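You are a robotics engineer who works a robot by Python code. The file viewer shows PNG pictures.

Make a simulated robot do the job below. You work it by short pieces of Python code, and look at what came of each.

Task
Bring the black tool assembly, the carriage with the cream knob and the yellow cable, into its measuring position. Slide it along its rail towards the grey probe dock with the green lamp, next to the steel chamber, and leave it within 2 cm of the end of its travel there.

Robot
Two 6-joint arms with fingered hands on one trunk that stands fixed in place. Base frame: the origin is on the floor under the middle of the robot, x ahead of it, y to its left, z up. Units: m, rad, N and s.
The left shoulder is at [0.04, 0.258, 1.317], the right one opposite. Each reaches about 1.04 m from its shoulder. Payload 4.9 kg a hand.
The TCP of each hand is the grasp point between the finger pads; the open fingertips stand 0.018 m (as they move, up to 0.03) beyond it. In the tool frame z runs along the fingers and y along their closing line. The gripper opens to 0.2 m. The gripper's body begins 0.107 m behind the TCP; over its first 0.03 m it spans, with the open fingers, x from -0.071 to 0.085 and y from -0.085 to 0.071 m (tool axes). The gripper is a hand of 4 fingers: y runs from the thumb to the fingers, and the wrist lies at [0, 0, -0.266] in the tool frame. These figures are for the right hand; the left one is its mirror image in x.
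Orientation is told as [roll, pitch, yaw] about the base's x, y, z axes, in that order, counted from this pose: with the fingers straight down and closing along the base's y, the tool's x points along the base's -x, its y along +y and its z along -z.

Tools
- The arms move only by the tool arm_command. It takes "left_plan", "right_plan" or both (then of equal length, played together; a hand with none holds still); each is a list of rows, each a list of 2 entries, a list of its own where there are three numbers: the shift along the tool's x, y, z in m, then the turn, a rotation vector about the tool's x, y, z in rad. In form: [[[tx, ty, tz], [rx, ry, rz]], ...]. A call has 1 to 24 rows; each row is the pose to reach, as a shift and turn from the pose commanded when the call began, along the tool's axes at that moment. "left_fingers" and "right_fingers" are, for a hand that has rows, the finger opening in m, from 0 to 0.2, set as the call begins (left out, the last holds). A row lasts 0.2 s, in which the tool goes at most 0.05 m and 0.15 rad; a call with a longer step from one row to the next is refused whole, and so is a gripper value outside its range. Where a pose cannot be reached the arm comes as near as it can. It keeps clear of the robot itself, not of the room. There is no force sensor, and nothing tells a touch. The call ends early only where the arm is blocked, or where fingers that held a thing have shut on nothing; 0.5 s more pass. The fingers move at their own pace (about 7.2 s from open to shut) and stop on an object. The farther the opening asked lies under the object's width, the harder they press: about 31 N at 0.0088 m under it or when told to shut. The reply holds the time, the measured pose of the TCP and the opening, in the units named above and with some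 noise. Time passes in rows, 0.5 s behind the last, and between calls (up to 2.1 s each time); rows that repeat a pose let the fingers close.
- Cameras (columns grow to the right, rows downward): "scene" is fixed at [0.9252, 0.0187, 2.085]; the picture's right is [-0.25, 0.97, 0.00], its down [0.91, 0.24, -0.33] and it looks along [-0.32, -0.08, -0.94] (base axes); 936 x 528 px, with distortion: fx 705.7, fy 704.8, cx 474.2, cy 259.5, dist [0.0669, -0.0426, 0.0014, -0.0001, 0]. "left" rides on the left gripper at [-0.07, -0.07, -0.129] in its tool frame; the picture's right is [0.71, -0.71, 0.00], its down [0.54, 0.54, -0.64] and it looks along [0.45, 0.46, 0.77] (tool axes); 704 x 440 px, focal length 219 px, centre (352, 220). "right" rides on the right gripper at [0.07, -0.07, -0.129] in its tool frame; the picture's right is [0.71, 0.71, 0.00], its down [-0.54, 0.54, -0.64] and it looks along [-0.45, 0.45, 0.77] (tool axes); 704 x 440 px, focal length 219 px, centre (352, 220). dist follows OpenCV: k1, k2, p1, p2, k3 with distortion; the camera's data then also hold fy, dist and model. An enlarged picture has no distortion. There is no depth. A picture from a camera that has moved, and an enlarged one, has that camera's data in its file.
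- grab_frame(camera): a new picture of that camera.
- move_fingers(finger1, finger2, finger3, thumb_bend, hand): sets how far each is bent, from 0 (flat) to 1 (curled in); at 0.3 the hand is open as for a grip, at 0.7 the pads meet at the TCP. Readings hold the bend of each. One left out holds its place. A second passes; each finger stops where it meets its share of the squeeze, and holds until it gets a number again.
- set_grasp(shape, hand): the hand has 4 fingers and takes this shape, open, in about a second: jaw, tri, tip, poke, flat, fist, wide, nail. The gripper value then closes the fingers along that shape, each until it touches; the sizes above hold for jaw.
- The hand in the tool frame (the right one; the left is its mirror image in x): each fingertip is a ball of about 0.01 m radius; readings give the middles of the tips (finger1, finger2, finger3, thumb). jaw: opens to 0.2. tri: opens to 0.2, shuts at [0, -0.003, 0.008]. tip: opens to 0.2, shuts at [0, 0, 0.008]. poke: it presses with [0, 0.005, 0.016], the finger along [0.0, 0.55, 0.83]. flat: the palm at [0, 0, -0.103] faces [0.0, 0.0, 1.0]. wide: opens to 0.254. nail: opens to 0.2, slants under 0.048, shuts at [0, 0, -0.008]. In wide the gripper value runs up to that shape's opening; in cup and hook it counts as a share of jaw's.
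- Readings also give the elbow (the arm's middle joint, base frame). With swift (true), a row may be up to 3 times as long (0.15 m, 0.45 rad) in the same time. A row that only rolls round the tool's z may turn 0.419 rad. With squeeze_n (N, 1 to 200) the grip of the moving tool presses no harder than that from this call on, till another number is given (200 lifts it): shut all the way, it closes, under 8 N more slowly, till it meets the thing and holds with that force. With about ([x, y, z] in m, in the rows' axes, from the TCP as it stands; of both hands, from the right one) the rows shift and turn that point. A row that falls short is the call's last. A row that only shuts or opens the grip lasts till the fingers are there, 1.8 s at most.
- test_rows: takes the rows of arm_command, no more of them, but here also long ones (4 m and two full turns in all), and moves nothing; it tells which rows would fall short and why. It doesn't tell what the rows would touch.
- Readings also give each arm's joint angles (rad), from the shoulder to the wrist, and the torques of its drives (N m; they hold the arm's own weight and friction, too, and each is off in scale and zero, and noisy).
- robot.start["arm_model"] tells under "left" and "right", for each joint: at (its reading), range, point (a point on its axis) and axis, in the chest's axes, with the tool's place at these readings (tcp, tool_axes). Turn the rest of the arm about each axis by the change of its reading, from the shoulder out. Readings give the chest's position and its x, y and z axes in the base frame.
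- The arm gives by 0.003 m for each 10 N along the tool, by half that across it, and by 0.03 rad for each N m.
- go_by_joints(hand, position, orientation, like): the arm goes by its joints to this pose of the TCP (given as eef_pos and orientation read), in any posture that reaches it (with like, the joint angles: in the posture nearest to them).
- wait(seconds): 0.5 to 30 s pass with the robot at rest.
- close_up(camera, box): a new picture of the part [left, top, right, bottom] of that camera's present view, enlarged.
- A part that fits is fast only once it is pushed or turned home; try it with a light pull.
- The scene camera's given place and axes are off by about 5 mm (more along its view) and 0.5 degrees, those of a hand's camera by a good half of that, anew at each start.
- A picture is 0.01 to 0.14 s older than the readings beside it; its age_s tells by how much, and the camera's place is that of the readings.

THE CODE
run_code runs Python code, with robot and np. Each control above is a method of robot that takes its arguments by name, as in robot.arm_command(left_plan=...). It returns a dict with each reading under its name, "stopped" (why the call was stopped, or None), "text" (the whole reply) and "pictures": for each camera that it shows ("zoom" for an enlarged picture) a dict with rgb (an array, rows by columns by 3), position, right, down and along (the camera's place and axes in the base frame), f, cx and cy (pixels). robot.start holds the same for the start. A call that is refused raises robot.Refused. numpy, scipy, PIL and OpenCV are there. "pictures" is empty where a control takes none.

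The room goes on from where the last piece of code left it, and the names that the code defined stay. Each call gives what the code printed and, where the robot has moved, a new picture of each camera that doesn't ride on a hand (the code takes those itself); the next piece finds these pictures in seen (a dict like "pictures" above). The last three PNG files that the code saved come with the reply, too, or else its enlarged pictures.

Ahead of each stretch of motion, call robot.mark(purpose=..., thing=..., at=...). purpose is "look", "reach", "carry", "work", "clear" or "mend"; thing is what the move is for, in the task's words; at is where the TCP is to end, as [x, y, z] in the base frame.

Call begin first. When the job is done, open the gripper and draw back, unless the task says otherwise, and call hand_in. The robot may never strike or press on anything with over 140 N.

Request:
begin()

```text
The code runs in /workdir/runs/start0.
time_s: 0.0
left_eef_pos: [0.4436, 0.4045, 1.1962]
left_orientation: [0.001, 0.0, 0.001]
left_finger_gap: 0.1998
left_shape: jaw
left_bend: [0.3, 0.3, 0.3, 0.3]
left_fingertips: [[-0.1101, 0.0001, 0.0085], [-0.0003, 0.11, 0.0075], [0.111, 0.0, 0.0084], [0.0004, -0.1106, 0.0081]]
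left_joint angles: [-0.03, 2.388, 0.0, 2.061, 2.714, -1.41, 2.328]
left_joint torques: [14.94, 12.19, -0.67, -7.94, 0.04, 0.07, -0.01]
left_elbow: [0.0832, 0.5154, 1.5878]
right_eef_pos: [0.4187, -0.478, 1.1957]
right_orientation: [-0.001, 0.0, -0.424]
right_finger_gap: 0.1999
right_shape: jaw
right_bend: [0.3, 0.3, 0.3, 0.3]
right_fingertips: [[0.1091, 0.0, 0.0066], [0.0006, 0.1089, 0.0078], [-0.1085, -0.0001, 0.0076], [-0.0001, -0.1104, 0.0071]]
right_joint angles: [0.248, 1.78, 0.0, 2.035, -1.993, 2.103, 1.735]
right_joint torques: [15.72, 15.75, -0.59, -4.32, 0.15, 0.12, 0.12]
right_elbow: [0.0564, -0.6217, 1.4029]
chest position: [0.0008, 0.0005, 1.3173]
chest axes: [[1.0, 0.0, 0.0], [0.0, 1.0, 0.0], [0.0, 0.0, 1.0]]
at 0 s; pictures: scene
```

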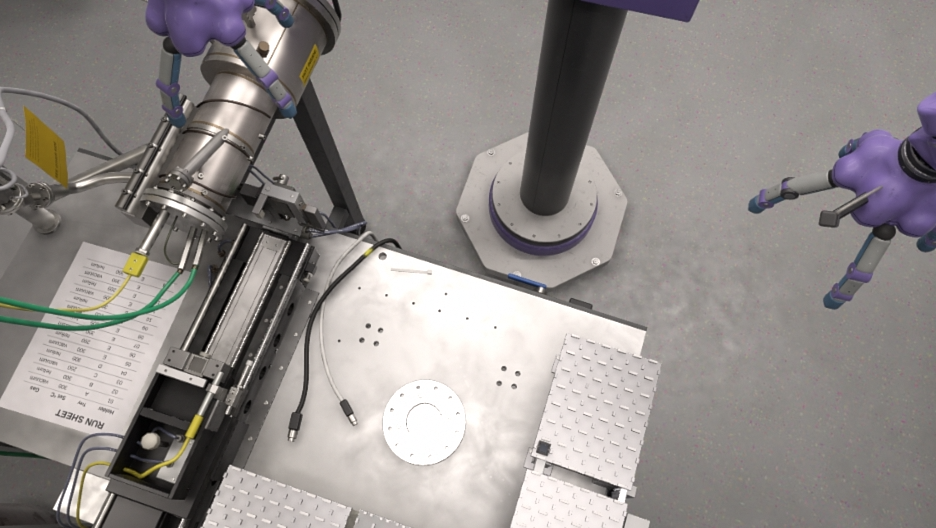

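```python
from PIL import Image
print(robot.start.keys())
print(robot.start['arm_model'])
def save(p,name): Image.fromarray(np.asarray(p['rgb']).astype('uint8')).save(name)
r=robot.close_up(camera='scene',box=[60,320,280,528]); z1=r['pictures']['zoom']; save(z1,'z1.png')
r=robot.close_up(camera='scene',box=[150,150,370,360]); z2=r['pictures']['zoom']; save(z2,'z2.png')
r=robot.grab_frame(camera='right'); print(r['pictures'].keys()); rr=r['pictures']['right']; save(rr,'r.png')
for p in (z1,z2,rr): print({k:v for k,v in p.items() if k!='rgb'}, p['rgb'].shape)
```

```text
dict_keys(['stopped', 'text', 'time_s', 'left_eef_pos', 'left_orientation', 'left_finger_gap', 'left_shape', 'left_bend', 'left_fingertips', 'left_joint angles', 'left_joint torques', 'left_elbow', 'right_eef_pos', 'right_orientation', 'right_finger_gap', 'right_shape', 'right_bend', 'right_fingertips', 'right_joint angles', 'right_joint torques', 'right_elbow', 'chest position', 'chest axes', 'pictures', 'arm_model'])
{'left': {'at': [-0.03037, 2.38691, 0.0, 2.06123, 2.71434, -1.41023, 2.32792], 'range': [[-1.15192, 2.96706], [-0.40143, 2.56563], [0.0, 0.0], [0.03491, 2.51327], [-2.86234, 2.86234], [-2.86234, 2.86234], [-3.00197, 3.00197]], 'point': [[0.04, 0.1816, 0.0], [0.04, 0.2581, 0.0], [0.0425, 0.3348, 0.0815], [0.081, 0.5137, 0.2707], [0.208, 0.4924, 0.2442], [0.4437, 0.4052, 0.1442], [0.4438, 0.4052, 0.0892]], 'axis': [[0.0, -1.0, 0.0], [0.9995, 0.0, -0.0304], [0.0, 0.0, 0.0], [-0.0208, 0.7285, -0.6847], [-0.8713, 0.3226, 0.3698], [-0.5953, -0.6296, 0.4992], [-0.0007, -0.0009, 1.0]], 'slides': [False, False, False, False, False, False, False], 'tcp': [0.4439, 0.4054, -0.1215], 'tool_axes': [[-1.0, 0.0003, -0.0007], [0.0003, 1.0, 0.0009], [0.0007, 0.0009, -1.0]]}, 'right': {'at': [0.24853, 1.77971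, 0.0, 2.03505, -1.99247, 2.10242, 1.73468], 'range': [[-1.15192, 2.96706], [-0.40143, 2.56563], [0.0, 0.0], [0.03491, 2.51327], [-2.86234, 2.86234], [-2.86234, 2.86234], [-3.00197, 3.00197]], 'point': [[0.04, -0.1817, 0.0], [0.04, -0.2581, 0.0], [0.0343, -0.3676, 0.0225], [0.0527, -0.6232, 0.083], [0.1787, -0.5961, 0.1091], [0.4193, -0.4776, 0.1442], [0.4193, -0.4775, 0.0892]], 'axis': [[0.0, -1.0, 0.0], [-0.9693, 0.0, -0.246], [0.0, 0.0, 0.0], [-0.2407, 0.2073, 0.9482], [0.8895, 0.4381, 0.13], [0.2233, 0.8367, -0.5], [0.0, 0.0002, -1.0]], 'slides': [False, False, False, False, False, False, False], 'tcp': [0.4193, -0.4775, -0.1215], 'tool_axes': [[-0.9112, 0.412, 0.0001], [0.412, 0.9112, 0.0001], [0.0, 0.0002, -1.0]]}}
dict_keys(['right'])
{'position': array([0.9252, 0.0187, 2.085 ]), 'right': array([-0.2505,  0.9681,  0.    ]), 'down': array([ 0.9128,  0.2362, -0.3331]), 'along': array([-0.3224, -0.0834, -0.9429]), 'f': 1801.7, 'cx': 1220.6, 'cy': -151.2, 'age_s': 0.065} (526, 936, 3)
{'position': array([0.9252, 0.0187, 2.085 ]), 'right': array([-0.2505,  0.9681,  0.    ]), 'down': array([ 0.9128,  0.2362, -0.3331]), 'along': array([-0.3224, -0.0834, -0.9429]), 'f': 1769.3, 'cx': 999.8, 'cy': 274.1, 'age_s': 0.065} (526, 936, 3)
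{'position': array([ 0.3264, -0.5115,  1.3244]), 'right': array([-0.3529,  0.9356,  0.0015]), 'down': array([0.7177, 0.2696, 0.6421]), 'along': array([ 0.6004,  0.2277, -0.7667]), 'f': 218.9, 'cx': 352.0, 'cy': 220.0, 'age_s': 0.019} (440, 704, 3)
at 0 s; pictures: z1.png, z2.png, r.png
```

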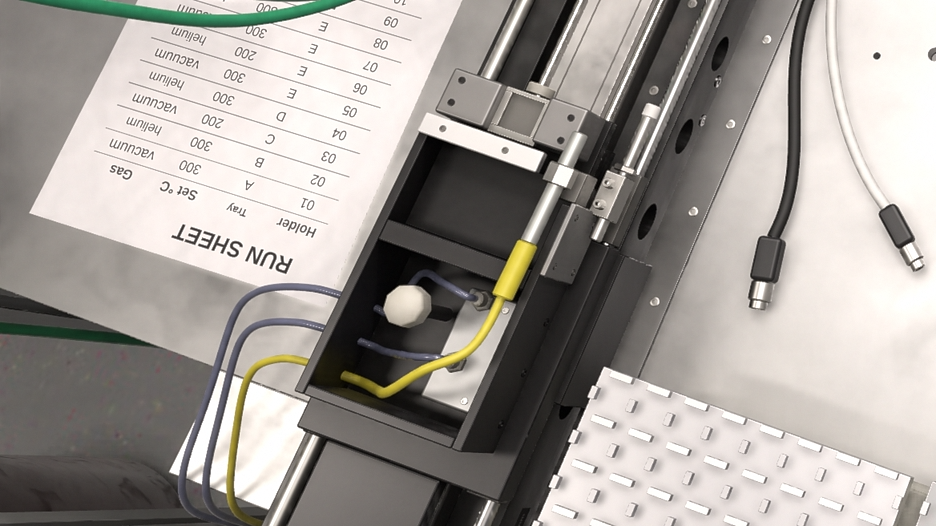

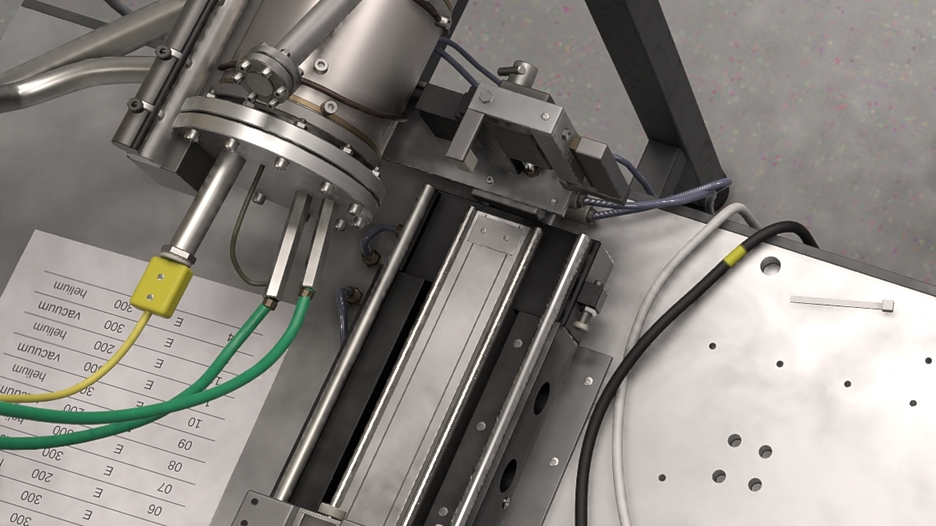

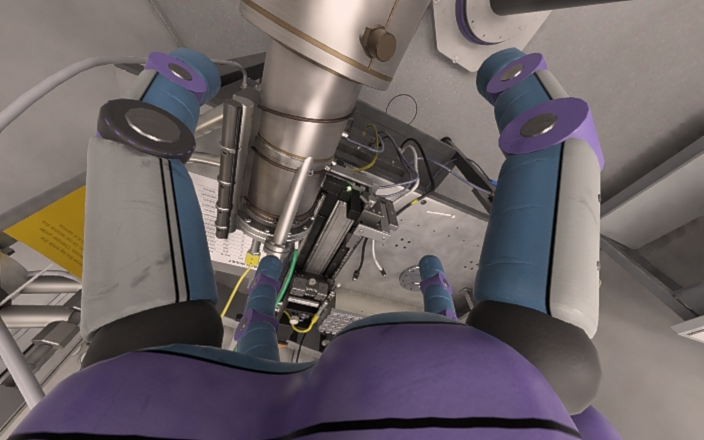

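```python
r=robot.close_up(camera='right',box=[260,250,370,350]); z3=r['pictures']['zoom']; save(z3,'z3.png')
r=robot.close_up(camera='right',box=[290,140,420,270]); z4=r['pictures']['zoom']; save(z4,'z4.png')
r=robot.grab_frame(camera='left'); ll=r['pictures']['left']; save(ll,'l.png')
for p in (z3,z4,ll): print({k:v for k,v in p.items() if k!='rgb'}, p['rgb'].shape)
```

```text
{'position': array([ 0.3264, -0.5115,  1.3244]), 'right': array([-0.3529,  0.9356,  0.0015]), 'down': array([0.7177, 0.2696, 0.6421]), 'along': array([ 0.6004,  0.2277, -0.7667]), 'f': 963.1, 'cx': 514.8, 'cy': -132.0, 'age_s': 0.019} (440, 704, 3)
{'position': array([ 0.3264, -0.5115,  1.3244]), 'right': array([-0.3529,  0.9356,  0.0015]), 'down': array([0.7177, 0.2696, 0.6421]), 'along': array([ 0.6004,  0.2277, -0.7667]), 'f': 740.9, 'cx': 341.8, 'cy': 270.8, 'age_s': 0.019} (440, 704, 3)
{'position': array([0.5135, 0.336 , 1.3258]), 'right': array([-0.7063, -0.7079, -0.0011]), 'down': array([-0.5429,  0.5406,  0.6427]), 'along': array([-0.4544,  0.4546, -0.7661]), 'f': 218.9, 'cx': 352.0, 'cy': 220.0, 'age_s': 0.02} (440, 704, 3)
at 0 s; pictures: z3.png, z4.png, l.png
```

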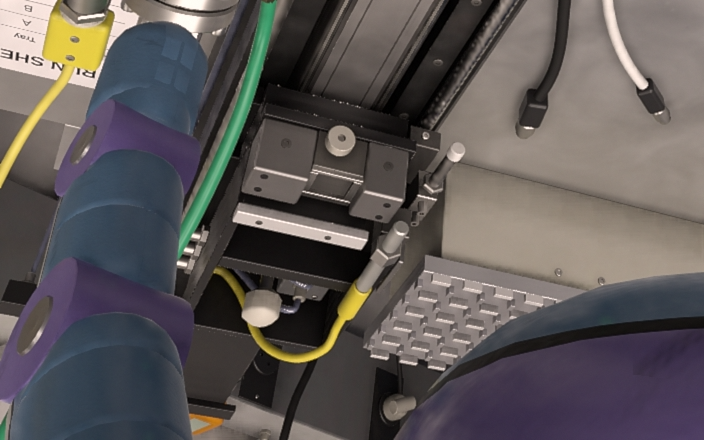

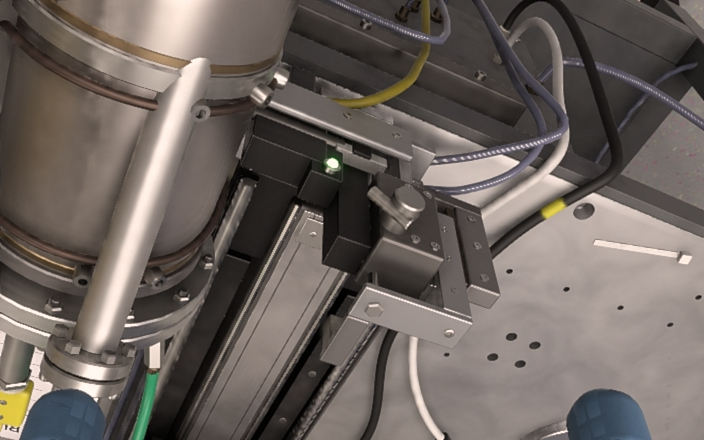

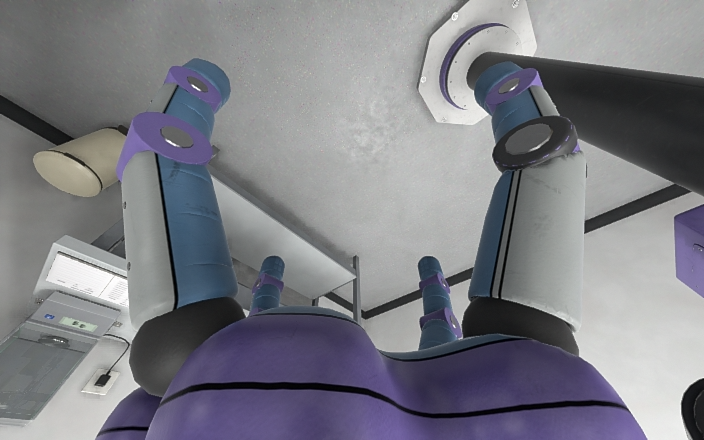

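```python
def ray(p,uv):
    d=p['along']+p['right']*(uv[0]-p['cx'])/p['f']+p['down']*(uv[1]-p['cy'])/p['f']
    return np.array(p['position']),d/np.linalg.norm(d)
def tri(*obs):
    A=np.zeros((3,3));b=np.zeros(3);R=[]
    for p,uv in obs:
        o,d=ray(p,uv);M=np.eye(3)-np.outer(d,d);A+=M;b+=M@o;R.append((o,M))
    x=np.linalg.solve(A,b)
    return x.round(4),[round(float(np.linalg.norm(M@(x-o))),4) for o,M in R]
def proj(p,x):
    v=np.array(x)-p['position'];z=v@p['along']
    return np.array([p['cx']+p['f']*(v@p['right'])/z,p['cy']+p['f']*(v@p['down'])/z])
def atz(p,uv,z):
    o,d=ray(p,uv);return (o+d*(z-o[2])/d[2]).round(4)
print('knob',tri((z1,(406,305)),(z3,(261,311))))
print('bar hole L',tri((z1,(443,128)),(z3,(259,222))))
print('bar hole R',tri((z1,(505,150)),(z3,(328,238))))
print('black plug',tri((z1,(760,300)),(z3,(526,129))))
print('white plug',tri((z1,(916,265)),(z3,(663,117))))
print('table hole',tri((z2,(771,266)),(z4,(584,211))))
print('tie head',tri((z2,(888,306)),(z4,(684,257))))
print('dock hex',tri((z2,(486,97)),(z4,(374,309))))
print('dock screw',tri((z2,(546,116)),(z4,(450,333))))
print('rail screw',tri((z2,(484,231)),(z4,(313,234))))
print('rod end',tri((z2,(429,188)),(z4,(248,182))))
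r=robot.close_up(camera='scene',box=[95,390,235,510]); z5=r['pictures']['zoom']; save(z5,'z5.png')
r=robot.close_up(camera='scene',box=[130,330,270,430]); z6=r['pictures']['zoom']; save(z6,'z6.png')
r=robot.close_up(camera='scene',box=[210,160,350,290]); z7=r['pictures']['zoom']; save(z7,'z7.png')
```

```text
knob (array([ 0.9471, -0.4492,  1.0392]), [0.0016, 0.0016])
bar hole L (array([ 0.848 , -0.47  ,  1.0359]), [0.0013, 0.0013])
bar hole R (array([ 0.8509, -0.4297,  1.0363]), [0.0015, 0.0015])
black plug (array([ 0.8898, -0.292 ,  0.9035]), [0.0024, 0.0024])
white plug (array([ 0.8434, -0.2026,  0.9016]), [0.0026, 0.0026])
table hole (array([ 0.5519, -0.2448,  0.8954]), [0.0022, 0.0022])
tie head (array([ 0.5603, -0.1551,  0.8985]), [0.0027, 0.0027])
dock hex (array([ 0.5437, -0.414 ,  1.0689]), [0.001, 0.001])
dock screw (array([ 0.5462, -0.3732,  1.0681]), [0.0012, 0.0012])
rail screw (array([ 0.5959, -0.4298,  0.9534]), [0.0012, 0.0012])
rod end (array([ 0.5747, -0.4785,  0.9508]), [0.0013, 0.0013])
at 0 s; pictures: z5.png, z6.png, z7.png
```

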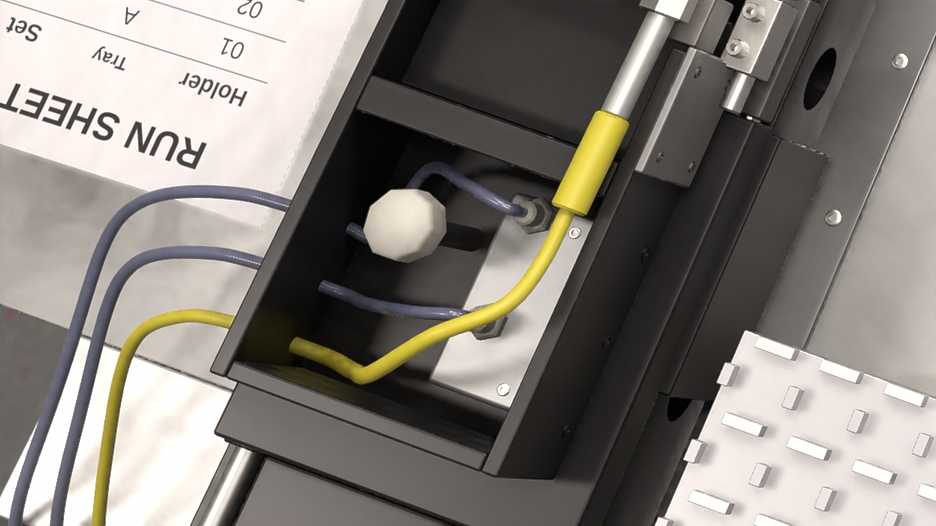

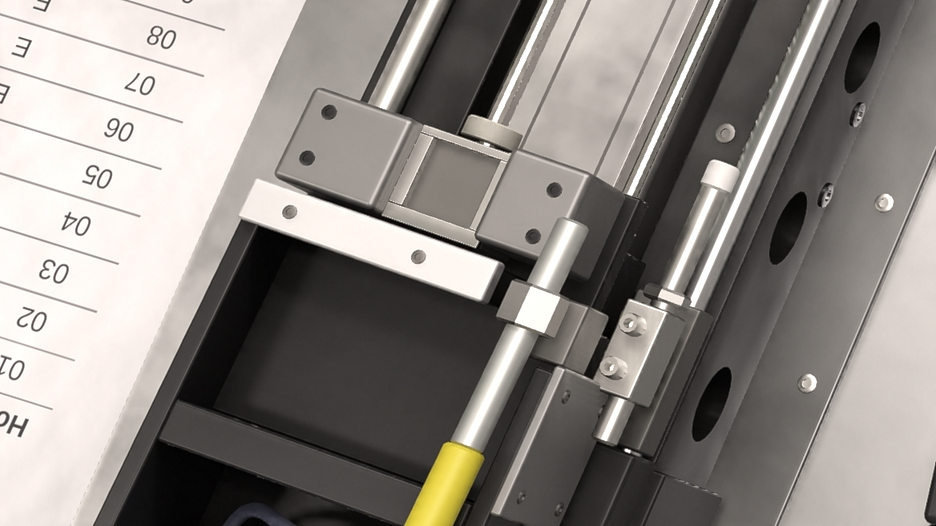

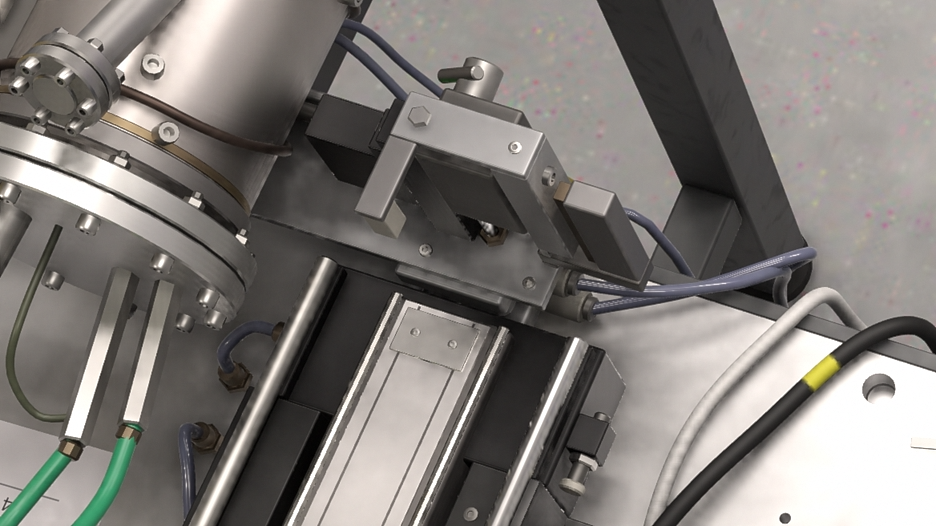

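```python
r=robot.close_up(camera='right',box=[220,195,330,300]); z8=r['pictures']['zoom']; save(z8,'z8.png')
r=robot.close_up(camera='scene',box=[100,160,260,330]); z9=r['pictures']['zoom']; save(z9,'z9.png')
r=robot.close_up(camera='right',box=[270,265,350,338]); z10=r['pictures']['zoom']; save(z10,'z10.png')
for p in (z5,z6,z7,z8,z9,z10): print(p['f'],p['cx'],p['cy'])
print('rod',atz(z7,(327,263),0.951),atz(z6,(383,105),0.951),atz(z5,(240,452),0.951))
print('rod2',atz(z7,(577,342),0.951),atz(z6,(700,300),0.951),atz(z1,(488,505),0.951))
print('shock tip',tri((z6,(722,165)),(z3,(457,149))))
print('probe tip',tri((z6,(572,226)),(z3,(401,229))))
print('thumb screw',tri((z6,(494,125)),(z3,(341,139))))
print('yellow back',tri((z5,(570,208)),(z3,(346,314))))
```

```text
3118.6 1812.5 -566.3
3720.3 1895.9 -365.7
2857.1 1249.0 402.3
917.3 674.7 104.8
2194.4 1371.8 307.9
1319.3 605.2 -271.2
rod [ 0.5751 -0.4798  0.951 ] [ 0.8043 -0.4961  0.951 ] [ 1.0351 -0.5144  0.951 ]
rod2 [ 0.5826 -0.3643  0.951 ] [ 0.8364 -0.3798  0.951 ] [ 1.0444 -0.398   0.951 ]
shock tip (array([ 0.8   , -0.3706,  0.9951]), [0.0017, 0.0017])
probe tip (array([ 0.8316, -0.392 ,  1.0334]), [0.0015, 0.0015])
thumb screw (array([ 0.8064, -0.4382,  1.0003]), [0.0015, 0.0015])
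yellow back (array([ 0.929 , -0.3983,  1.0404]), [0.0011, 0.0011])
at 0 s; pictures: z8.png, z9.png, z10.png
```

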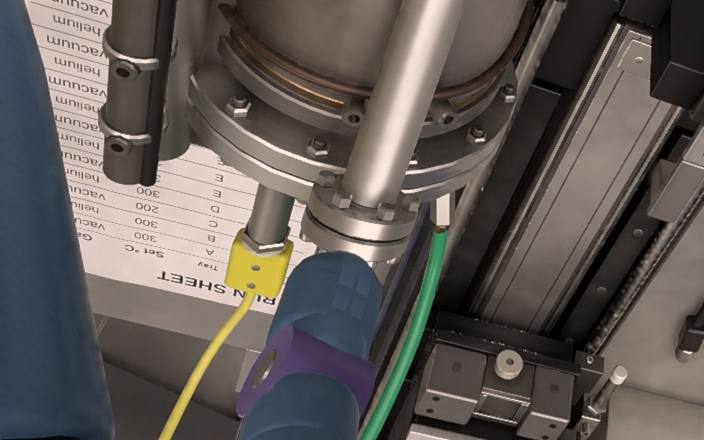

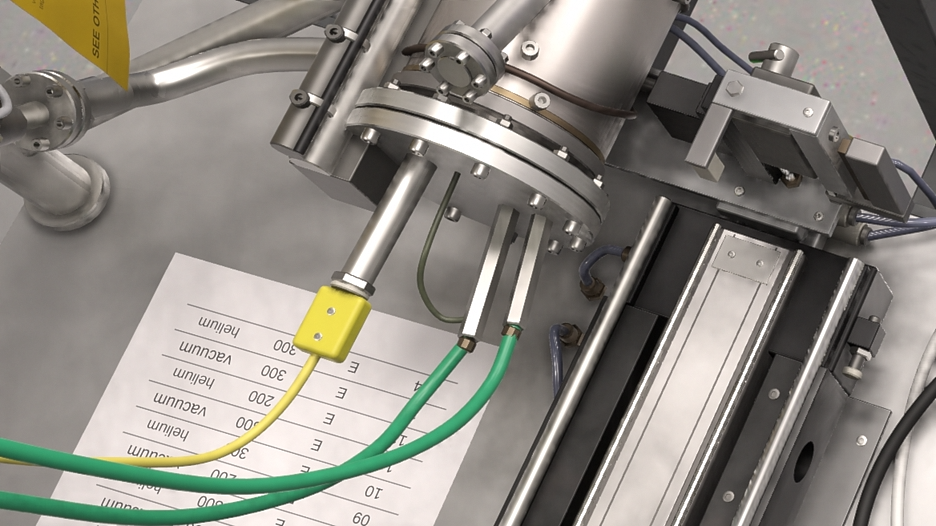

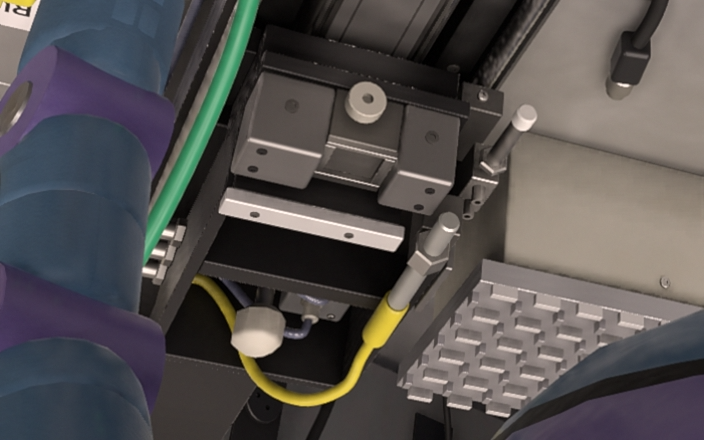

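```python
print('yellow screw1',tri((z9,(331,311)),(z8,(255,268))))
print('green start',tri((z9,(511,333)),(z8,(441,231))))
print('ring1',tri((z9,(541,100)),(z8,(442,117))))
print('small flange',tri((z9,(466,58)),(z8,(362,222))))
print('flange nut',tri((z9,(563,152)),(z8,(477,133))))
print('flange nut2',tri((z9,(599,182)),(z8,(508,90))))
print('knob',tri((z5,(403,224)),(z10,(256,338))))
print('knob mid',tri((z5,(405,225)),(z10,(257,331))))
print('cross bar left',tri((z5,(372,77)),(z10,(205,262))))
print('yellow bend',tri((z5,(362,377)),(z10,(250,372))))
print('yellow bend2',tri((z5,(500,310)),(z10,(340,392))))
print('yellow wall',tri((z5,(297,346)),(z10,(198,281))))
print('dock arm tip',tri((z7,(370,213)),(z4,(331,364))))
print('dock T top',tri((z7,(484,66)),(z4,(407,198))))
for uv in [(213,372),(485,470),(236,365),(372,77),(358,108),(560,150),(550,180)]:
    print(uv,atz(z5,uv,1.03))
print('stop screw',atz(z7,(573,487),0.95),atz(z7,(573,487),0.995))
r=robot.close_up(camera='scene',box=[110,400,200,488]); z11=r['pictures']['zoom']; save(z11,'z11.png')
print(z11['f'])
im=Image.fromarray(z10['rgb']).crop((170,240,420,420)).resize((1000,720),Image.LANCZOS); 
a=(np.asarray(im)/255.)**0.6*255; Image.fromarray(a.astype('uint8')).save('c1.png')
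a=(np.asarray(z11['rgb'])/255.)**0.6*255; Image.fromarray(a.astype('uint8')).save('c2.png')
```

```text
yellow screw1 (array([ 0.7028, -0.5765,  1.0483]), [0.0006, 0.0006])
green start (array([ 0.684 , -0.5   ,  1.0172]), [0.0006, 0.0006])
ring1 (array([ 0.5715, -0.5135,  1.0585]), [0.0002, 0.0002])
small flange (array([ 0.578 , -0.5292,  1.1123]), [0.0002, 0.0002])
flange nut (array([ 0.5905, -0.4991,  1.0423]), [0.0006, 0.0006])
flange nut2 (array([ 0.5914, -0.4905,  1.0095]), [0.0007, 0.0007])
knob (array([ 0.9474, -0.4492,  1.0399]), [0.0011, 0.0011])
knob mid (array([ 0.9475, -0.4496,  1.0368]), [0.0014, 0.0014])
cross bar left (array([ 0.9057, -0.4821,  1.0304]), [0.0014, 0.0014])
yellow bend (array([ 0.9953, -0.4445,  1.0348]), [0.0018, 0.0018])
yellow bend2 (array([ 0.9644, -0.4041,  1.0503]), [0.0009, 0.0009])
yellow wall (array([ 0.993 , -0.482 ,  0.9982]), [0.0053, 0.0053])
dock arm tip (array([ 0.5871, -0.4192,  1.0678]), [0.0006, 0.0006])
dock T top (array([ 0.5023, -0.4122,  1.0325]), [0.0006, 0.0006])
(213, 372) [ 1.0068 -0.496   1.03  ]
(485, 470) [ 1.0129 -0.3989  1.03  ]
(236, 365) [ 1.0029 -0.4896  1.03  ]
(372, 77) [ 0.906  -0.4838  1.03  ]
(358, 108) [ 0.9167 -0.4843  1.03  ]
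(560, 150) [ 0.9126 -0.4139  1.03  ]
(550, 180) [ 0.9226 -0.4134  1.03  ]
stop screw [ 0.644  -0.3452  0.95  ] [ 0.6551 -0.3307  0.995 ]
4258.8
at 0 s; pictures: z11.png, c1.png, c2.png
```

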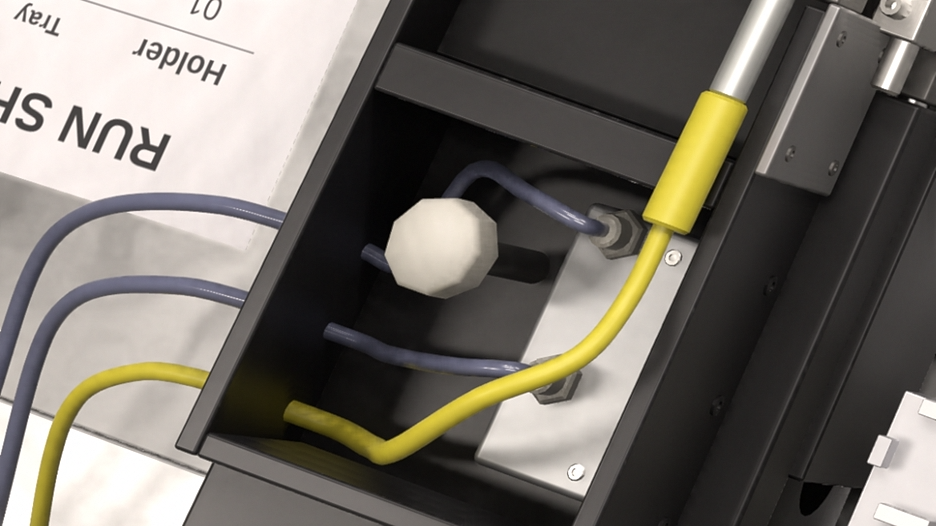

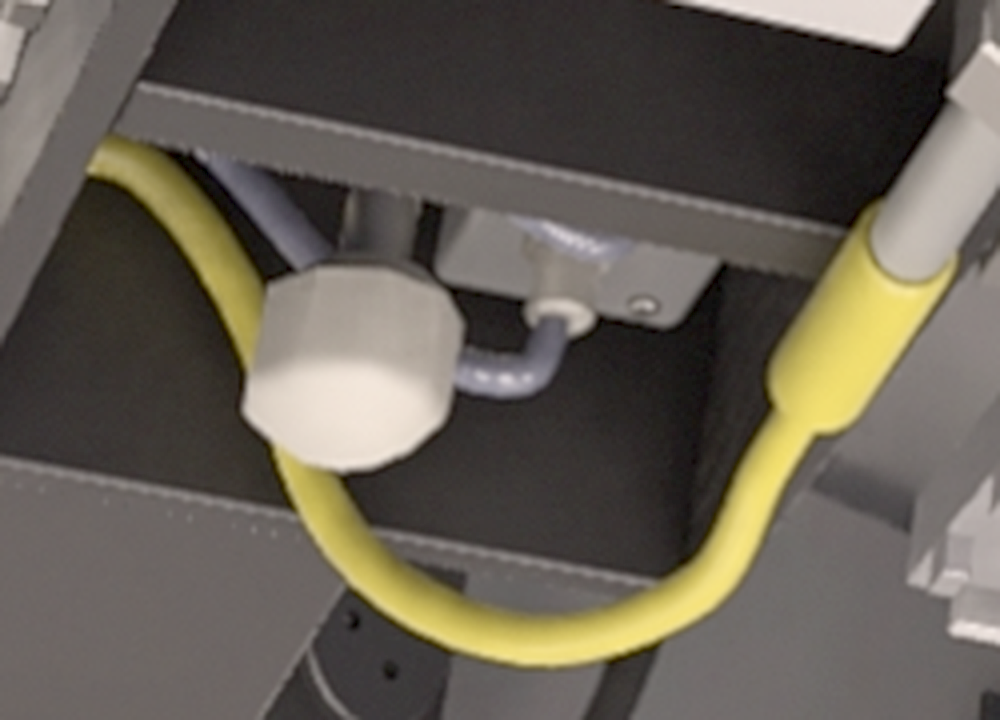

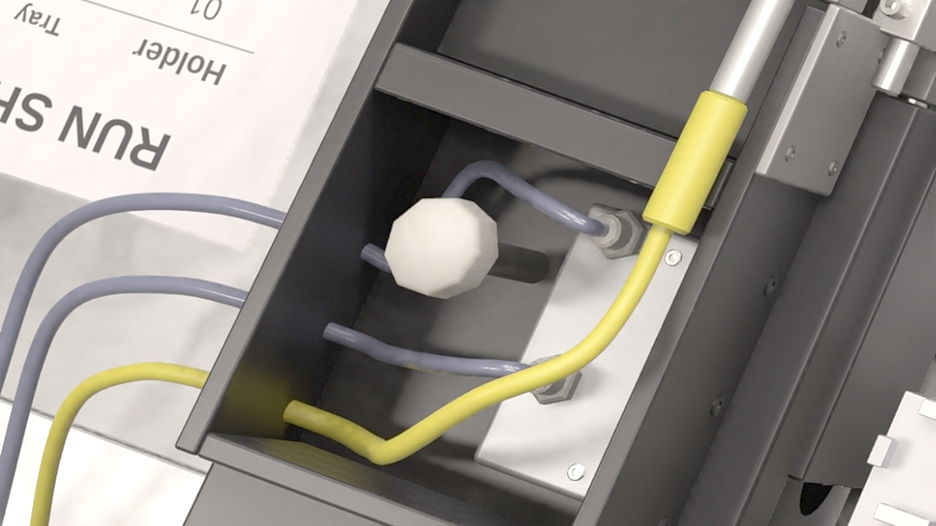

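```python
from scipy.spatial.transform import Rotation as Rot
from scipy.optimize import least_squares
def dense(P,n=30):
    P=np.array(P,float);return np.vstack([np.linspace(P[i],P[i+1],n,endpoint=False) for i in range(len(P)-1)])
g1=dense([(511,338),(503,365),(480,402),(440,433),(390,457),(330,476),(260,486),(180,485),(100,472),(0,448)])
for p,uv in [(z8,(438,250)),(z8,(425,305)),(z8,(405,360)),(z8,(385,405)),(z8,(370,435)),(z10,(150,250))]:
    best=min((tri((z9,q),(p,uv)) for q in g1),key=lambda t:t[1][0]);print('green',uv,best)
print('bar corners',[atz(z6,uv,1.036) for uv in [(256,180),(240,218),(500,263),(485,302)]])
print('bar corner tri',tri((z6,(240,218)),(z10,(220,213))),tri((z6,(485,302)),(z10,(397,251))))
print('cross wall front',[atz(z6,uv,1.03) for uv in [(177,401),(418,484)]])
for z in (1.01,1.005,1.0,0.99): print('floor edge',z,[atz(z6,uv,z) for uv in [(288,250),(216,410)]])
print('top edge',[atz(z6,uv,1.03) for uv in [(257,226),(177,401)]])
print('probe clamp',[atz(z6,uv,1.04) for uv in [(512,281),(497,316)]])
a=(np.asarray(z6['rgb'])/255.)**0.5*255; Image.fromarray(a.astype('uint8')).save('c1.png')
a=(np.asarray(z10['rgb'])/255.)**0.55*255; Image.fromarray(a.astype('uint8')).resize((1408,880),Image.LANCZOS).save('c2.png')
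a=(np.asarray(z7['rgb'])/255.)**0.6*255; Image.fromarray(a.astype('uint8')).crop((230,40,700,420)).resize((1175,950),Image.LANCZOS).save('c3.png')
M=robot.start['arm_model']['right'];CH=np.array([0,0,1.3173])
def fk(q,full=False):
    R=np.eye(3);t=np.zeros(3);pts=[];axs=[]
    for i in range(7):
        a=np.array(M['axis'][i]);p=np.array(M['point'][i])
        pts.append(R@p+t+CH);axs.append(R@a)
        if np.linalg.norm(a)<.5: continue
        Ri=Rot.from_rotvec(a/np.linalg.norm(a)*(q[i]-M['at'][i])).as_matrix()
        t=R@(p-Ri@p)+t;R=R@Ri
    P=R@np.array(M['tcp'])+t+CH;RT=R@np.array(M['tool_axes']).T
    return (P,RT,np.array(pts),np.array(axs)) if full else (P,RT)
R0=np.diag([-1.,1,-1])
def Rof(rpy): return Rot.from_euler('xyz',rpy).as_matrix()@R0
q0=np.array(robot.start['right_joint angles'])
print(fk(q0),Rof(robot.start['right_orientation']))
for e in (0.035,0.2,0.3,0.4,0.5,0.6):
    q=q0.copy();q[3]=e;_,_,pts,_=fk(q,True);print(e,np.linalg.norm(pts[5]-pts[1]))
```

```text
green (438, 250) (array([ 0.6967, -0.4981,  1.0183]), [0.0, 0.0])
green (425, 305) (array([ 0.7266, -0.4965,  1.0302]), [0.0, 0.0])
green (405, 360) (array([ 0.7481, -0.4986,  1.0498]), [0.0, 0.0])
green (385, 405) (array([ 0.7627, -0.502 ,  1.0676]), [0.0001, 0.0001])
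green (370, 435) (array([ 0.7723, -0.505 ,  1.0794]), [0.0001, 0.0001])
green (150, 250) (array([ 0.7801, -0.5065,  1.0928]), [0.0001, 0.0001])
bar corners [array([ 0.8426, -0.4842,  1.036 ]), array([ 0.8538, -0.4844,  1.036 ]), array([ 0.8473, -0.4083,  1.036 ]), array([ 0.8587, -0.4083,  1.036 ])]
bar corner tri (array([ 0.8535, -0.4834,  1.0353]), [0.0012, 0.0012]) (array([ 0.8582, -0.4072,  1.0351]), [0.0014, 0.0014])
cross wall front [array([ 0.9059, -0.484 ,  1.03  ]), array([ 0.9103, -0.41  ,  1.03  ])]
floor edge 1.01 [array([ 0.8573, -0.4797,  1.01  ]), array([ 0.9051, -0.4818,  1.01  ])]
floor edge 1.005 [array([ 0.857, -0.482,  1.005]), array([ 0.905 , -0.4841,  1.005 ])]
floor edge 1.0 [array([ 0.8566, -0.4843,  1.    ]), array([ 0.9049, -0.4864,  1.    ])]
floor edge 0.99 [array([ 0.856, -0.489,  0.99 ]), array([ 0.9047, -0.4911,  0.99  ])]
top edge [array([ 0.8544, -0.4816,  1.03  ]), array([ 0.9059, -0.484 ,  1.03  ])]
probe clamp [array([ 0.8515, -0.4015,  1.04  ]), array([ 0.8618, -0.402 ,  1.04  ])]
(array([ 0.41916174, -0.47766696,  1.19566628]), array([[-9.10870835e-01,  4.12726407e-01, -7.72692204e-04],
       [ 4.12726867e-01,  9.10870881e-01, -4.10835430e-04],
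       [ 5.51860174e-04, -7.75368789e-04, -9.99999637e-01]])) [[-9.11450598e-01  4.11409331e-01 -4.11409468e-04]
 [ 4.11409537e-01  9.11450142e-01 -9.11450446e-04]
 [ 2.71050543e-20 -9.99999833e-04 -9.99999500e-01]]
0.035 0.772054524561789
0.2 0.7737164116068542
0.3 0.7721639463209811
0.4 0.7686834328020226
0.5 0.7632835973042934
0.6 0.755977979131997
at 0 s; pictures: c1.png, c2.png, c3.png
```

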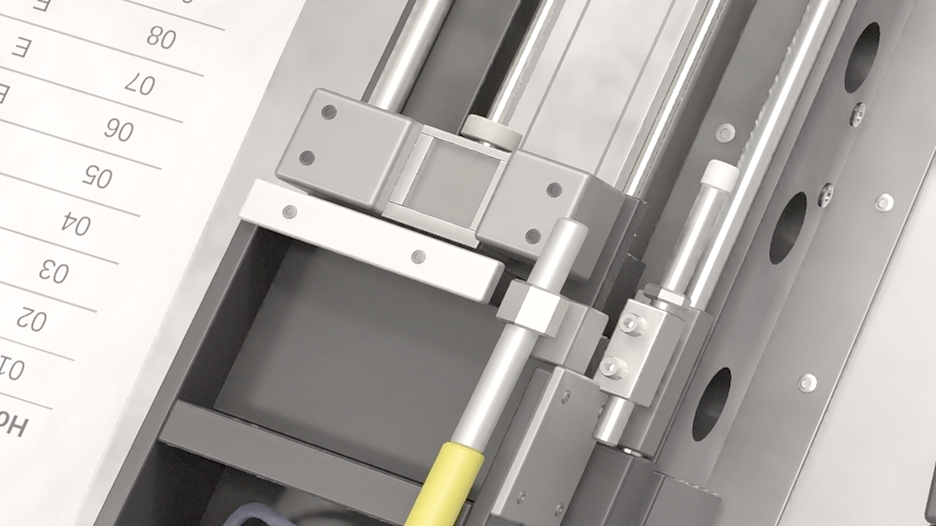

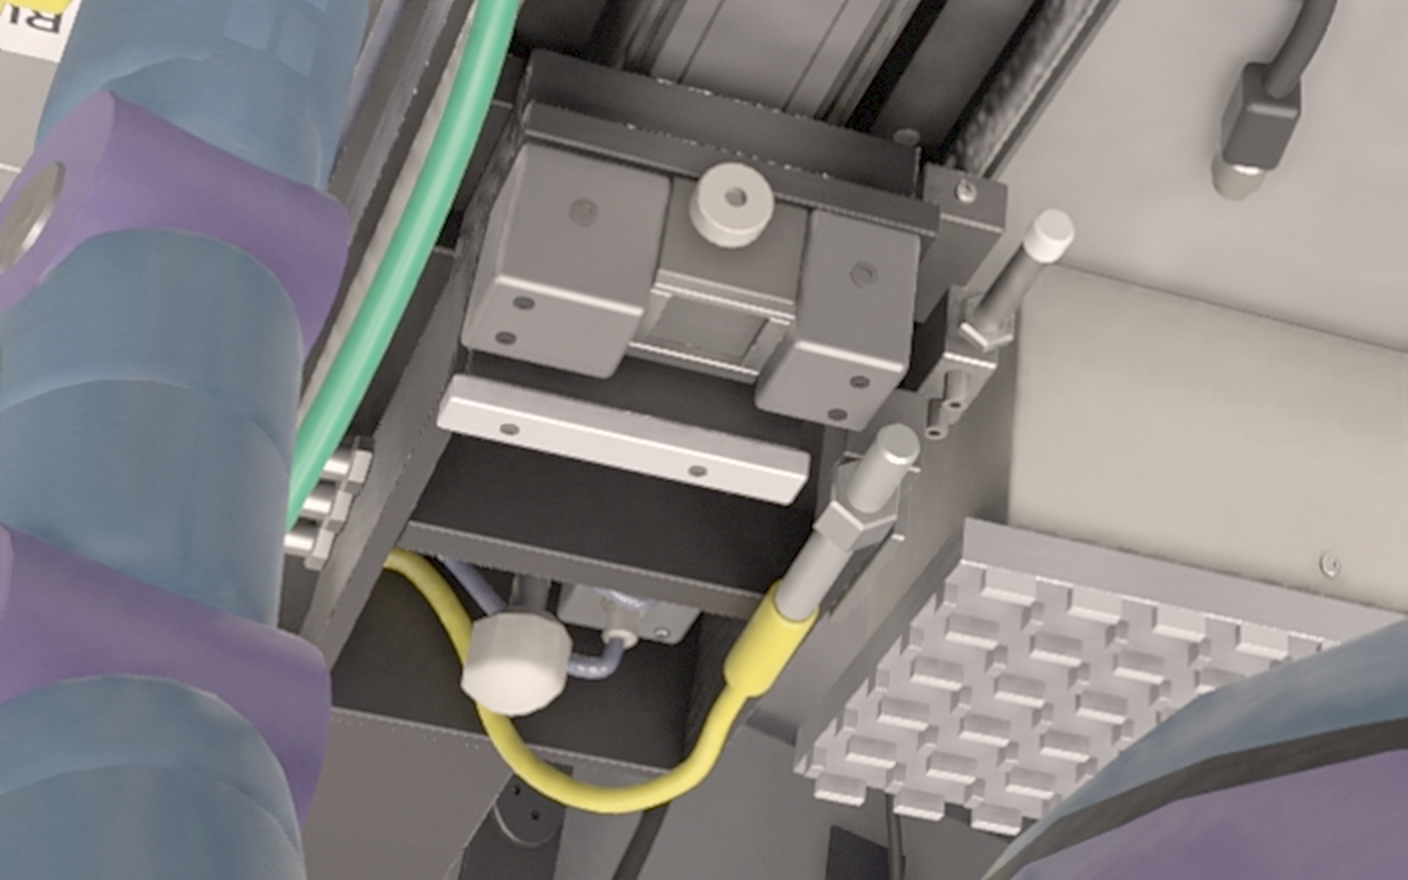

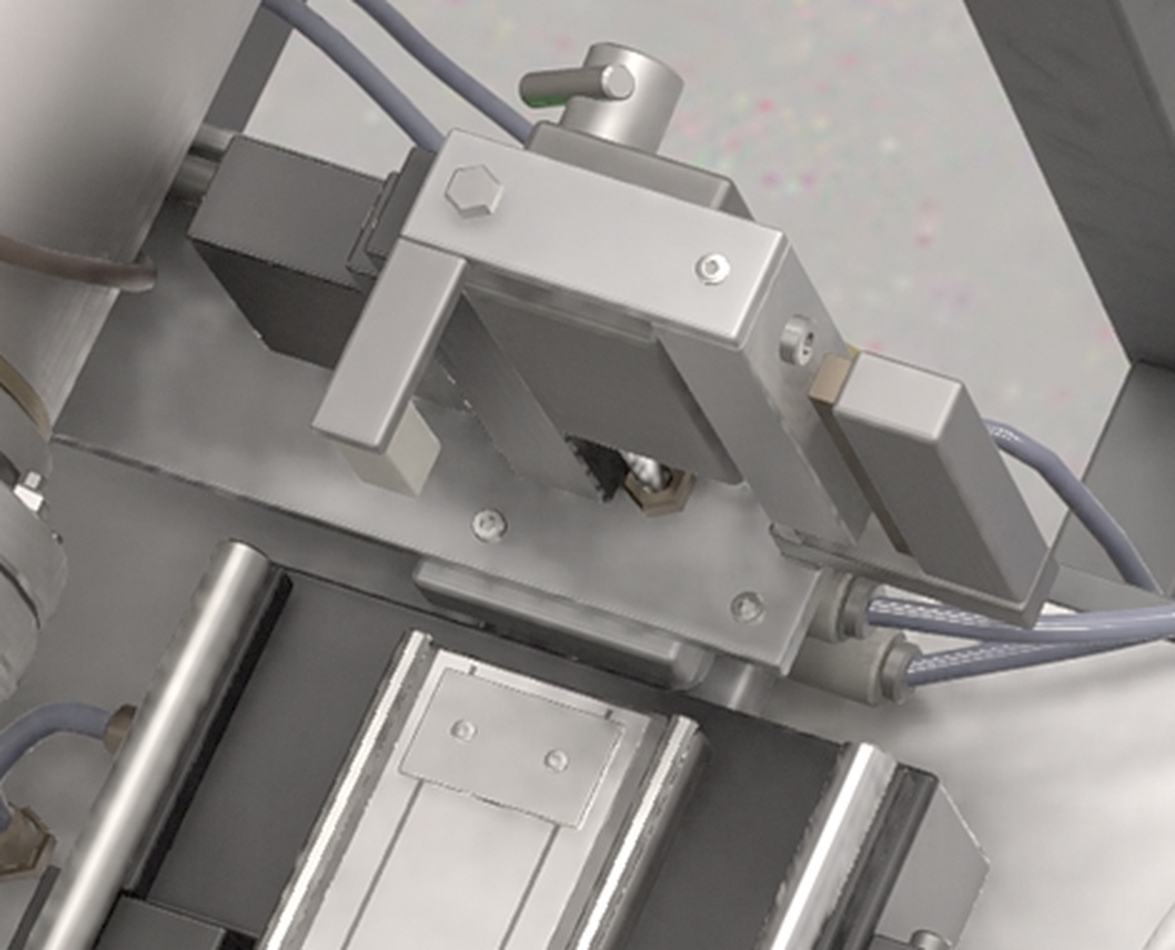

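```python
P0=np.array(robot.start['right_eef_pos']);RT0=Rof(robot.start['right_orientation'])
for uv,xx in [((176,72),0.011),((150,126),0.012),((195,68),0.0),((150,345),0.0)]:
    o,d=ray(rr,uv);o=RT0.T@(o-P0);d=RT0.T@d;print(uv,(o+d*(xx-o[0])/d[0]).round(4))
print('tip proj',proj(rr,P0+RT0@np.array([0,-.11,.008])),proj(rr,P0+RT0@np.array([.11,0,.008])),proj(rr,P0+RT0@np.array([0,.11,.008])),proj(rr,P0+RT0@np.array([-.11,0,.008])))
TIP=np.array([0,-.11,.008]);WR=np.array([0,0,-.266])
dt=(TIP-WR)/np.linalg.norm(TIP-WR);bt=np.array([0,dt[2],-dt[1]]);Ft=np.c_[np.cross(bt,dt),bt,dt]
U=np.array([0.9973,-0.0732,0]);V=np.array([0.0732,0.9973,0]);Z=np.array([0,0,1.])
def pose(tip,fw,side,head):
    d=-Z+U*np.tan(np.radians(fw))-V*np.tan(np.radians(side));d/=np.linalg.norm(d)
    b0=U*np.cos(np.radians(head))+V*np.sin(np.radians(head))
    ax=np.cross(-Z,d);s=np.linalg.norm(ax)
    b=Rot.from_rotvec(ax/s*np.arcsin(s)).apply(b0) if s>1e-9 else b0
    b-=d*(b@d);b/=np.linalg.norm(b)
    R=np.c_[np.cross(b,d),b,d]@Ft.T
    return np.array(tip)-R@TIP,R
idx=[0,1,3,4,5,6]
def ik(P,R,q):
    def f(x):
        qq=np.zeros(7);qq[idx]=x;p,r=fk(qq)
        return np.r_[p-P,0.3*Rot.from_matrix(r@R.T).as_rotvec()]
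    s=least_squares(f,q[idx]);qq=np.zeros(7);qq[idx]=s.x;return qq,np.linalg.norm(s.fun)
def interp(A,B,t):
    ta=A[0]+A[1]@TIP;tb=B[0]+B[1]@TIP
    R=Rot.from_rotvec(Rot.from_matrix(B[1]@A[1].T).as_rotvec()*t).as_matrix()@A[1]
    return ta+(tb-ta)*t-R@TIP,R
np.set_printoptions(precision=3,suppress=True,linewidth=170)
print('thumb now',P0+RT0@TIP)
for head in (30,40,55):
    q=q0.copy();prev=(P0,RT0)
    for tip,fw,side in [((0.872,-0.44,1.07),17,4),((0.879,-0.441,1.02),17,4),((0.75,-0.432,1.02),9,4),((0.615,-0.422,1.02),0,4)]:
        B=pose(tip,fw,side,head)
        for t in np.linspace(0,1,11)[1:]: q,e=ik(*interp(prev,B,t),q)
        prev=B;P,R=B
        print(head,tip,'q',q,round(e,4),'\n    f1',P+R@[.11,0,.008],'f3',P+R@[-.11,0,.008],'f2',P+R@[0,.11,.008],'cam',P+R@[.07,-.07,-.129],'palm',P+R@[0,0,-.11],'elb',fk(q,True)[2][3])
r=robot.close_up(camera='scene',box=[735,110,936,320]); save(r['pictures']['zoom'],'c1.png')
r=robot.close_up(camera='scene',box=[120,0,350,200]); z12=r['pictures']['zoom'];save(z12,'c2.png')
```

```text
(176, 72) [ 0.011  -0.1121 -0.0196]
(150, 126) [ 0.012  -0.0974 -0.0588]
(195, 68) [ 0.     -0.1202  0.0178]
(150, 345) [ 0.     -0.0631 -0.1087]
tip proj [204.64802899  86.27292292] [493.55910652  85.90439411] [428.73008304 267.14289357] [272.41539971 267.50308877]
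thumb now [ 0.373 -0.578  1.188]
30 (0.872, -0.44, 1.07) q [-1.273  2.93   0.     0.479 -0.031  0.925  2.08 ] 0.0 
    f1 [ 0.904 -0.293  1.109] f3 [ 0.994 -0.489  1.154] f2 [ 1.026 -0.342  1.193] cam [ 0.791 -0.371  1.188] palm [ 0.879 -0.401  1.226] elb [ 0.398 -0.337  1.393]
30 (0.879, -0.441, 1.02) q [-1.413  2.933  0.     0.339  0.004  0.93   2.068] 0.0 
    f1 [ 0.911 -0.294  1.059] f3 [ 1.001 -0.49   1.104] f2 [ 1.033 -0.343  1.143] cam [ 0.798 -0.372  1.138] palm [ 0.886 -0.402  1.176] elb [ 0.406 -0.335  1.342]
30 (0.75, -0.432, 1.02) q [-0.968  2.872  0.     1.152 -0.054  0.638  2.161] 0.0 
    f1 [ 0.788 -0.285  1.056] f3 [ 0.882 -0.482  1.086] f2 [ 0.92  -0.336  1.121] cam [ 0.686 -0.364  1.149] palm [ 0.779 -0.394  1.174] elb [ 0.355 -0.357  1.494]
30 (0.615, -0.422, 1.02) q [-0.734  2.784  0.     1.561 -0.307  0.599  2.363] 0.0 
    f1 [ 0.659 -0.276  1.051] f3 [ 0.755 -0.474  1.064] f2 [ 0.799 -0.328  1.095] cam [ 0.573 -0.355  1.158] palm [ 0.668 -0.386  1.168] elb [ 0.298 -0.389  1.555]
40 (0.872, -0.44, 1.07) q [-1.272  2.93   0.     0.479  0.005  0.986  1.863] 0.0 
    f1 [ 0.88  -0.288  1.101] f3 [ 1.001 -0.464  1.154] f2 [ 1.009 -0.312  1.185] cam [ 0.782 -0.38   1.186] palm [ 0.875 -0.392  1.224] elb [ 0.398 -0.337  1.393]
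40 (0.879, -0.441, 1.02) q [-1.413  2.933  0.     0.34   0.038  0.991  1.851] 0.0 
    f1 [ 0.887 -0.289  1.051] f3 [ 1.008 -0.465  1.104] f2 [ 1.016 -0.313  1.135] cam [ 0.789 -0.381  1.136] palm [ 0.882 -0.393  1.174] elb [ 0.406 -0.335  1.342]
40 (0.75, -0.432, 1.02) q [-0.968  2.872  0.     1.152  0.001  0.699  1.923] 0.0 
    f1 [ 0.763 -0.28   1.051] f3 [ 0.889 -0.457  1.085] f2 [ 0.902 -0.305  1.116] cam [ 0.677 -0.372  1.148] palm [ 0.774 -0.386  1.173] elb [ 0.355 -0.357  1.494]
40 (0.615, -0.422, 1.02) q [-0.734  2.784  0.     1.561 -0.227  0.65   2.108] 0.0 
    f1 [ 0.634 -0.271  1.05 ] f3 [ 0.762 -0.449  1.062] f2 [ 0.781 -0.297  1.093] cam [ 0.563 -0.364  1.159] palm [ 0.663 -0.378  1.168] elb [ 0.298 -0.389  1.555]
55 (0.872, -0.44, 1.07) q [-1.272  2.93   0.     0.48   0.023  1.093  1.555] 0.0 
    f1 [ 0.842 -0.289  1.09 ] f3 [ 1.004 -0.425  1.151] f2 [ 0.974 -0.274  1.171] cam [ 0.771 -0.395  1.185] palm [ 0.865 -0.381  1.22 ] elb [ 0.398 -0.337  1.393]
55 (0.879, -0.441, 1.02) q [-1.412  2.933  0.     0.341  0.055  1.098  1.544] 0.0 
    f1 [ 0.849 -0.29   1.04 ] f3 [ 1.011 -0.426  1.101] f2 [ 0.981 -0.275  1.121] cam [ 0.778 -0.396  1.135] palm [ 0.872 -0.382  1.17 ] elb [ 0.406 -0.335  1.343]
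55 (0.75, -0.432, 1.02) q [-0.968  2.872  0.     1.152  0.032  0.805  1.601] 0.0 
    f1 [ 0.724 -0.281  1.045] f3 [ 0.892 -0.418  1.082] f2 [ 0.866 -0.267  1.108] cam [ 0.666 -0.388  1.148] palm [ 0.764 -0.375  1.17 ] elb [ 0.355 -0.357  1.494]
55 (0.615, -0.422, 1.02) q [-0.734  2.784  0.     1.561 -0.165  0.748  1.764] 0.0 
    f1 [ 0.594 -0.271  1.051] f3 [ 0.765 -0.41   1.059] f2 [ 0.744 -0.258  1.09 ] cam [ 0.553 -0.379  1.16 ] palm [ 0.652 -0.367  1.167] elb [ 0.298 -0.389  1.555]
at 0 s; pictures: c1.png, c2.png
```

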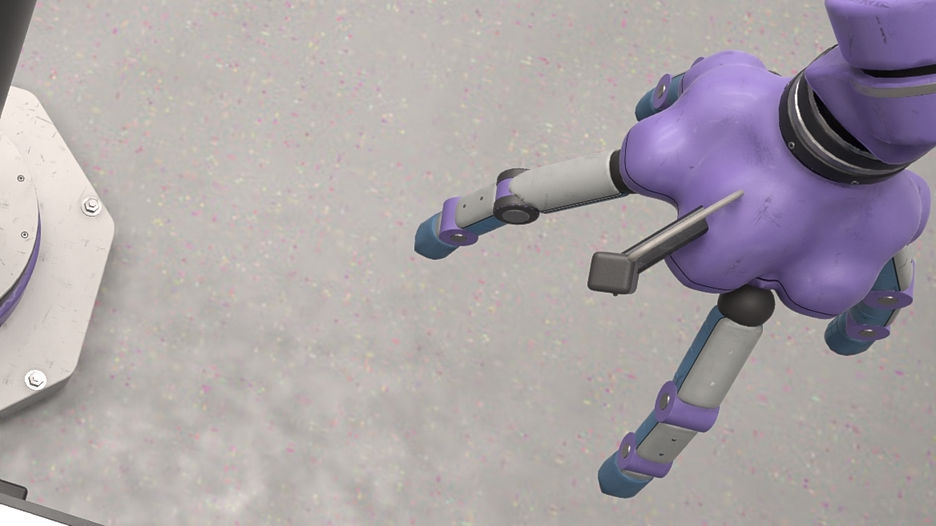

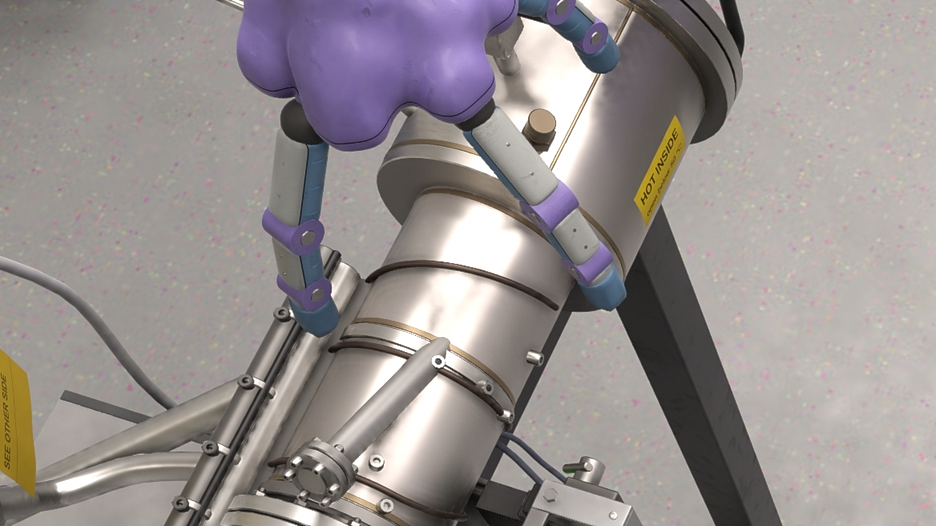

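```python
RNG=np.array(M['range'])
def allik(P,R,n=60):
    rng=np.random.default_rng(0);out=[]
    for _ in range(n):
        q,e=ik(P,R,rng.uniform(RNG[:,0],RNG[:,1]+1e-9))
        q=(q+np.pi)%(2*np.pi)-np.pi
        if e<1e-4 and np.all(q>=RNG[:,0]-1e-6) and np.all(q<=RNG[:,1]+1e-6) and not any(np.abs(q-o).max()<.02 for o in out): out.append(q)
    return out
for tip,fw,side,head in [((0.872,-0.44,1.08),18,8,35),((0.879,-0.441,1.02),18,8,35),((0.615,-0.422,1.02),0,12,25)]:
    print(tip)
    for q in allik(*pose(tip,fw,side,head)): print('  ',q,'elbow',fk(q,True)[2][3],'wrist',fk(q,True)[2][5])
def row(A,B): return [list(map(float,A[1].T@(B[0]-A[0]))),list(map(float,Rot.from_matrix(A[1].T@B[1]).as_rotvec()))]
print(robot.test_rows(right_plan=[row((P0,RT0),pose((0.872,-0.44,1.08),18,8,35))])['text'])
print('brass',tri((z12,(540,122)),(rr,(383,47))))
r=robot.close_up(camera='right',box=[200,0,480,175]); z13=r['pictures']['zoom'];save(z13,'c1.png')
r=robot.close_up(camera='scene',box=[200,0,400,115]); z14=r['pictures']['zoom'];save(z14,'c2.png')
r=robot.close_up(camera='right',box=[320,80,520,230]); z15=r['pictures']['zoom'];save(z15,'c3.png')
```

```text
(0.872, -0.44, 1.08)
   [ 1.326  0.189  0.     0.571  0.655 -1.538 -0.307] elbow [ 0.404 -0.328  1.26 ] wrist [ 0.785 -0.394  1.358]
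(0.879, -0.441, 1.02)
   [ 1.293  0.186  0.     0.481  0.608 -1.385 -0.387] elbow [ 0.402 -0.327  1.248] wrist [ 0.792 -0.395  1.298]
(0.615, -0.422, 1.02)
   [0.717 0.259 0.    1.583 2.298 2.565 1.673] elbow [ 0.302 -0.354  1.067] wrist [ 0.62  -0.361  1.309]
   [ 0.717  0.259  0.     1.583  1.227 -2.564  0.602] elbow [ 0.302 -0.354  1.067] wrist [ 0.62  -0.361  1.308]
right hand would fall short: row 1 (row 1: joint 2 at its end (1 is at the shoulder); short by 0.329 m and 0.506 rad; another posture of the arm reaches the last pose)
right fingertips at the last pose, as now bent (base frame): [[0.895, -0.288, 1.106], [1.018, -0.32, 1.193], [0.997, -0.471, 1.167], [0.873, -0.44, 1.08]]
brass (array([ 0.324, -0.488,  1.115]), [0.0008, 0.0008])
at 0 s; pictures: scene, c1.png, c2.png, c3.png
```

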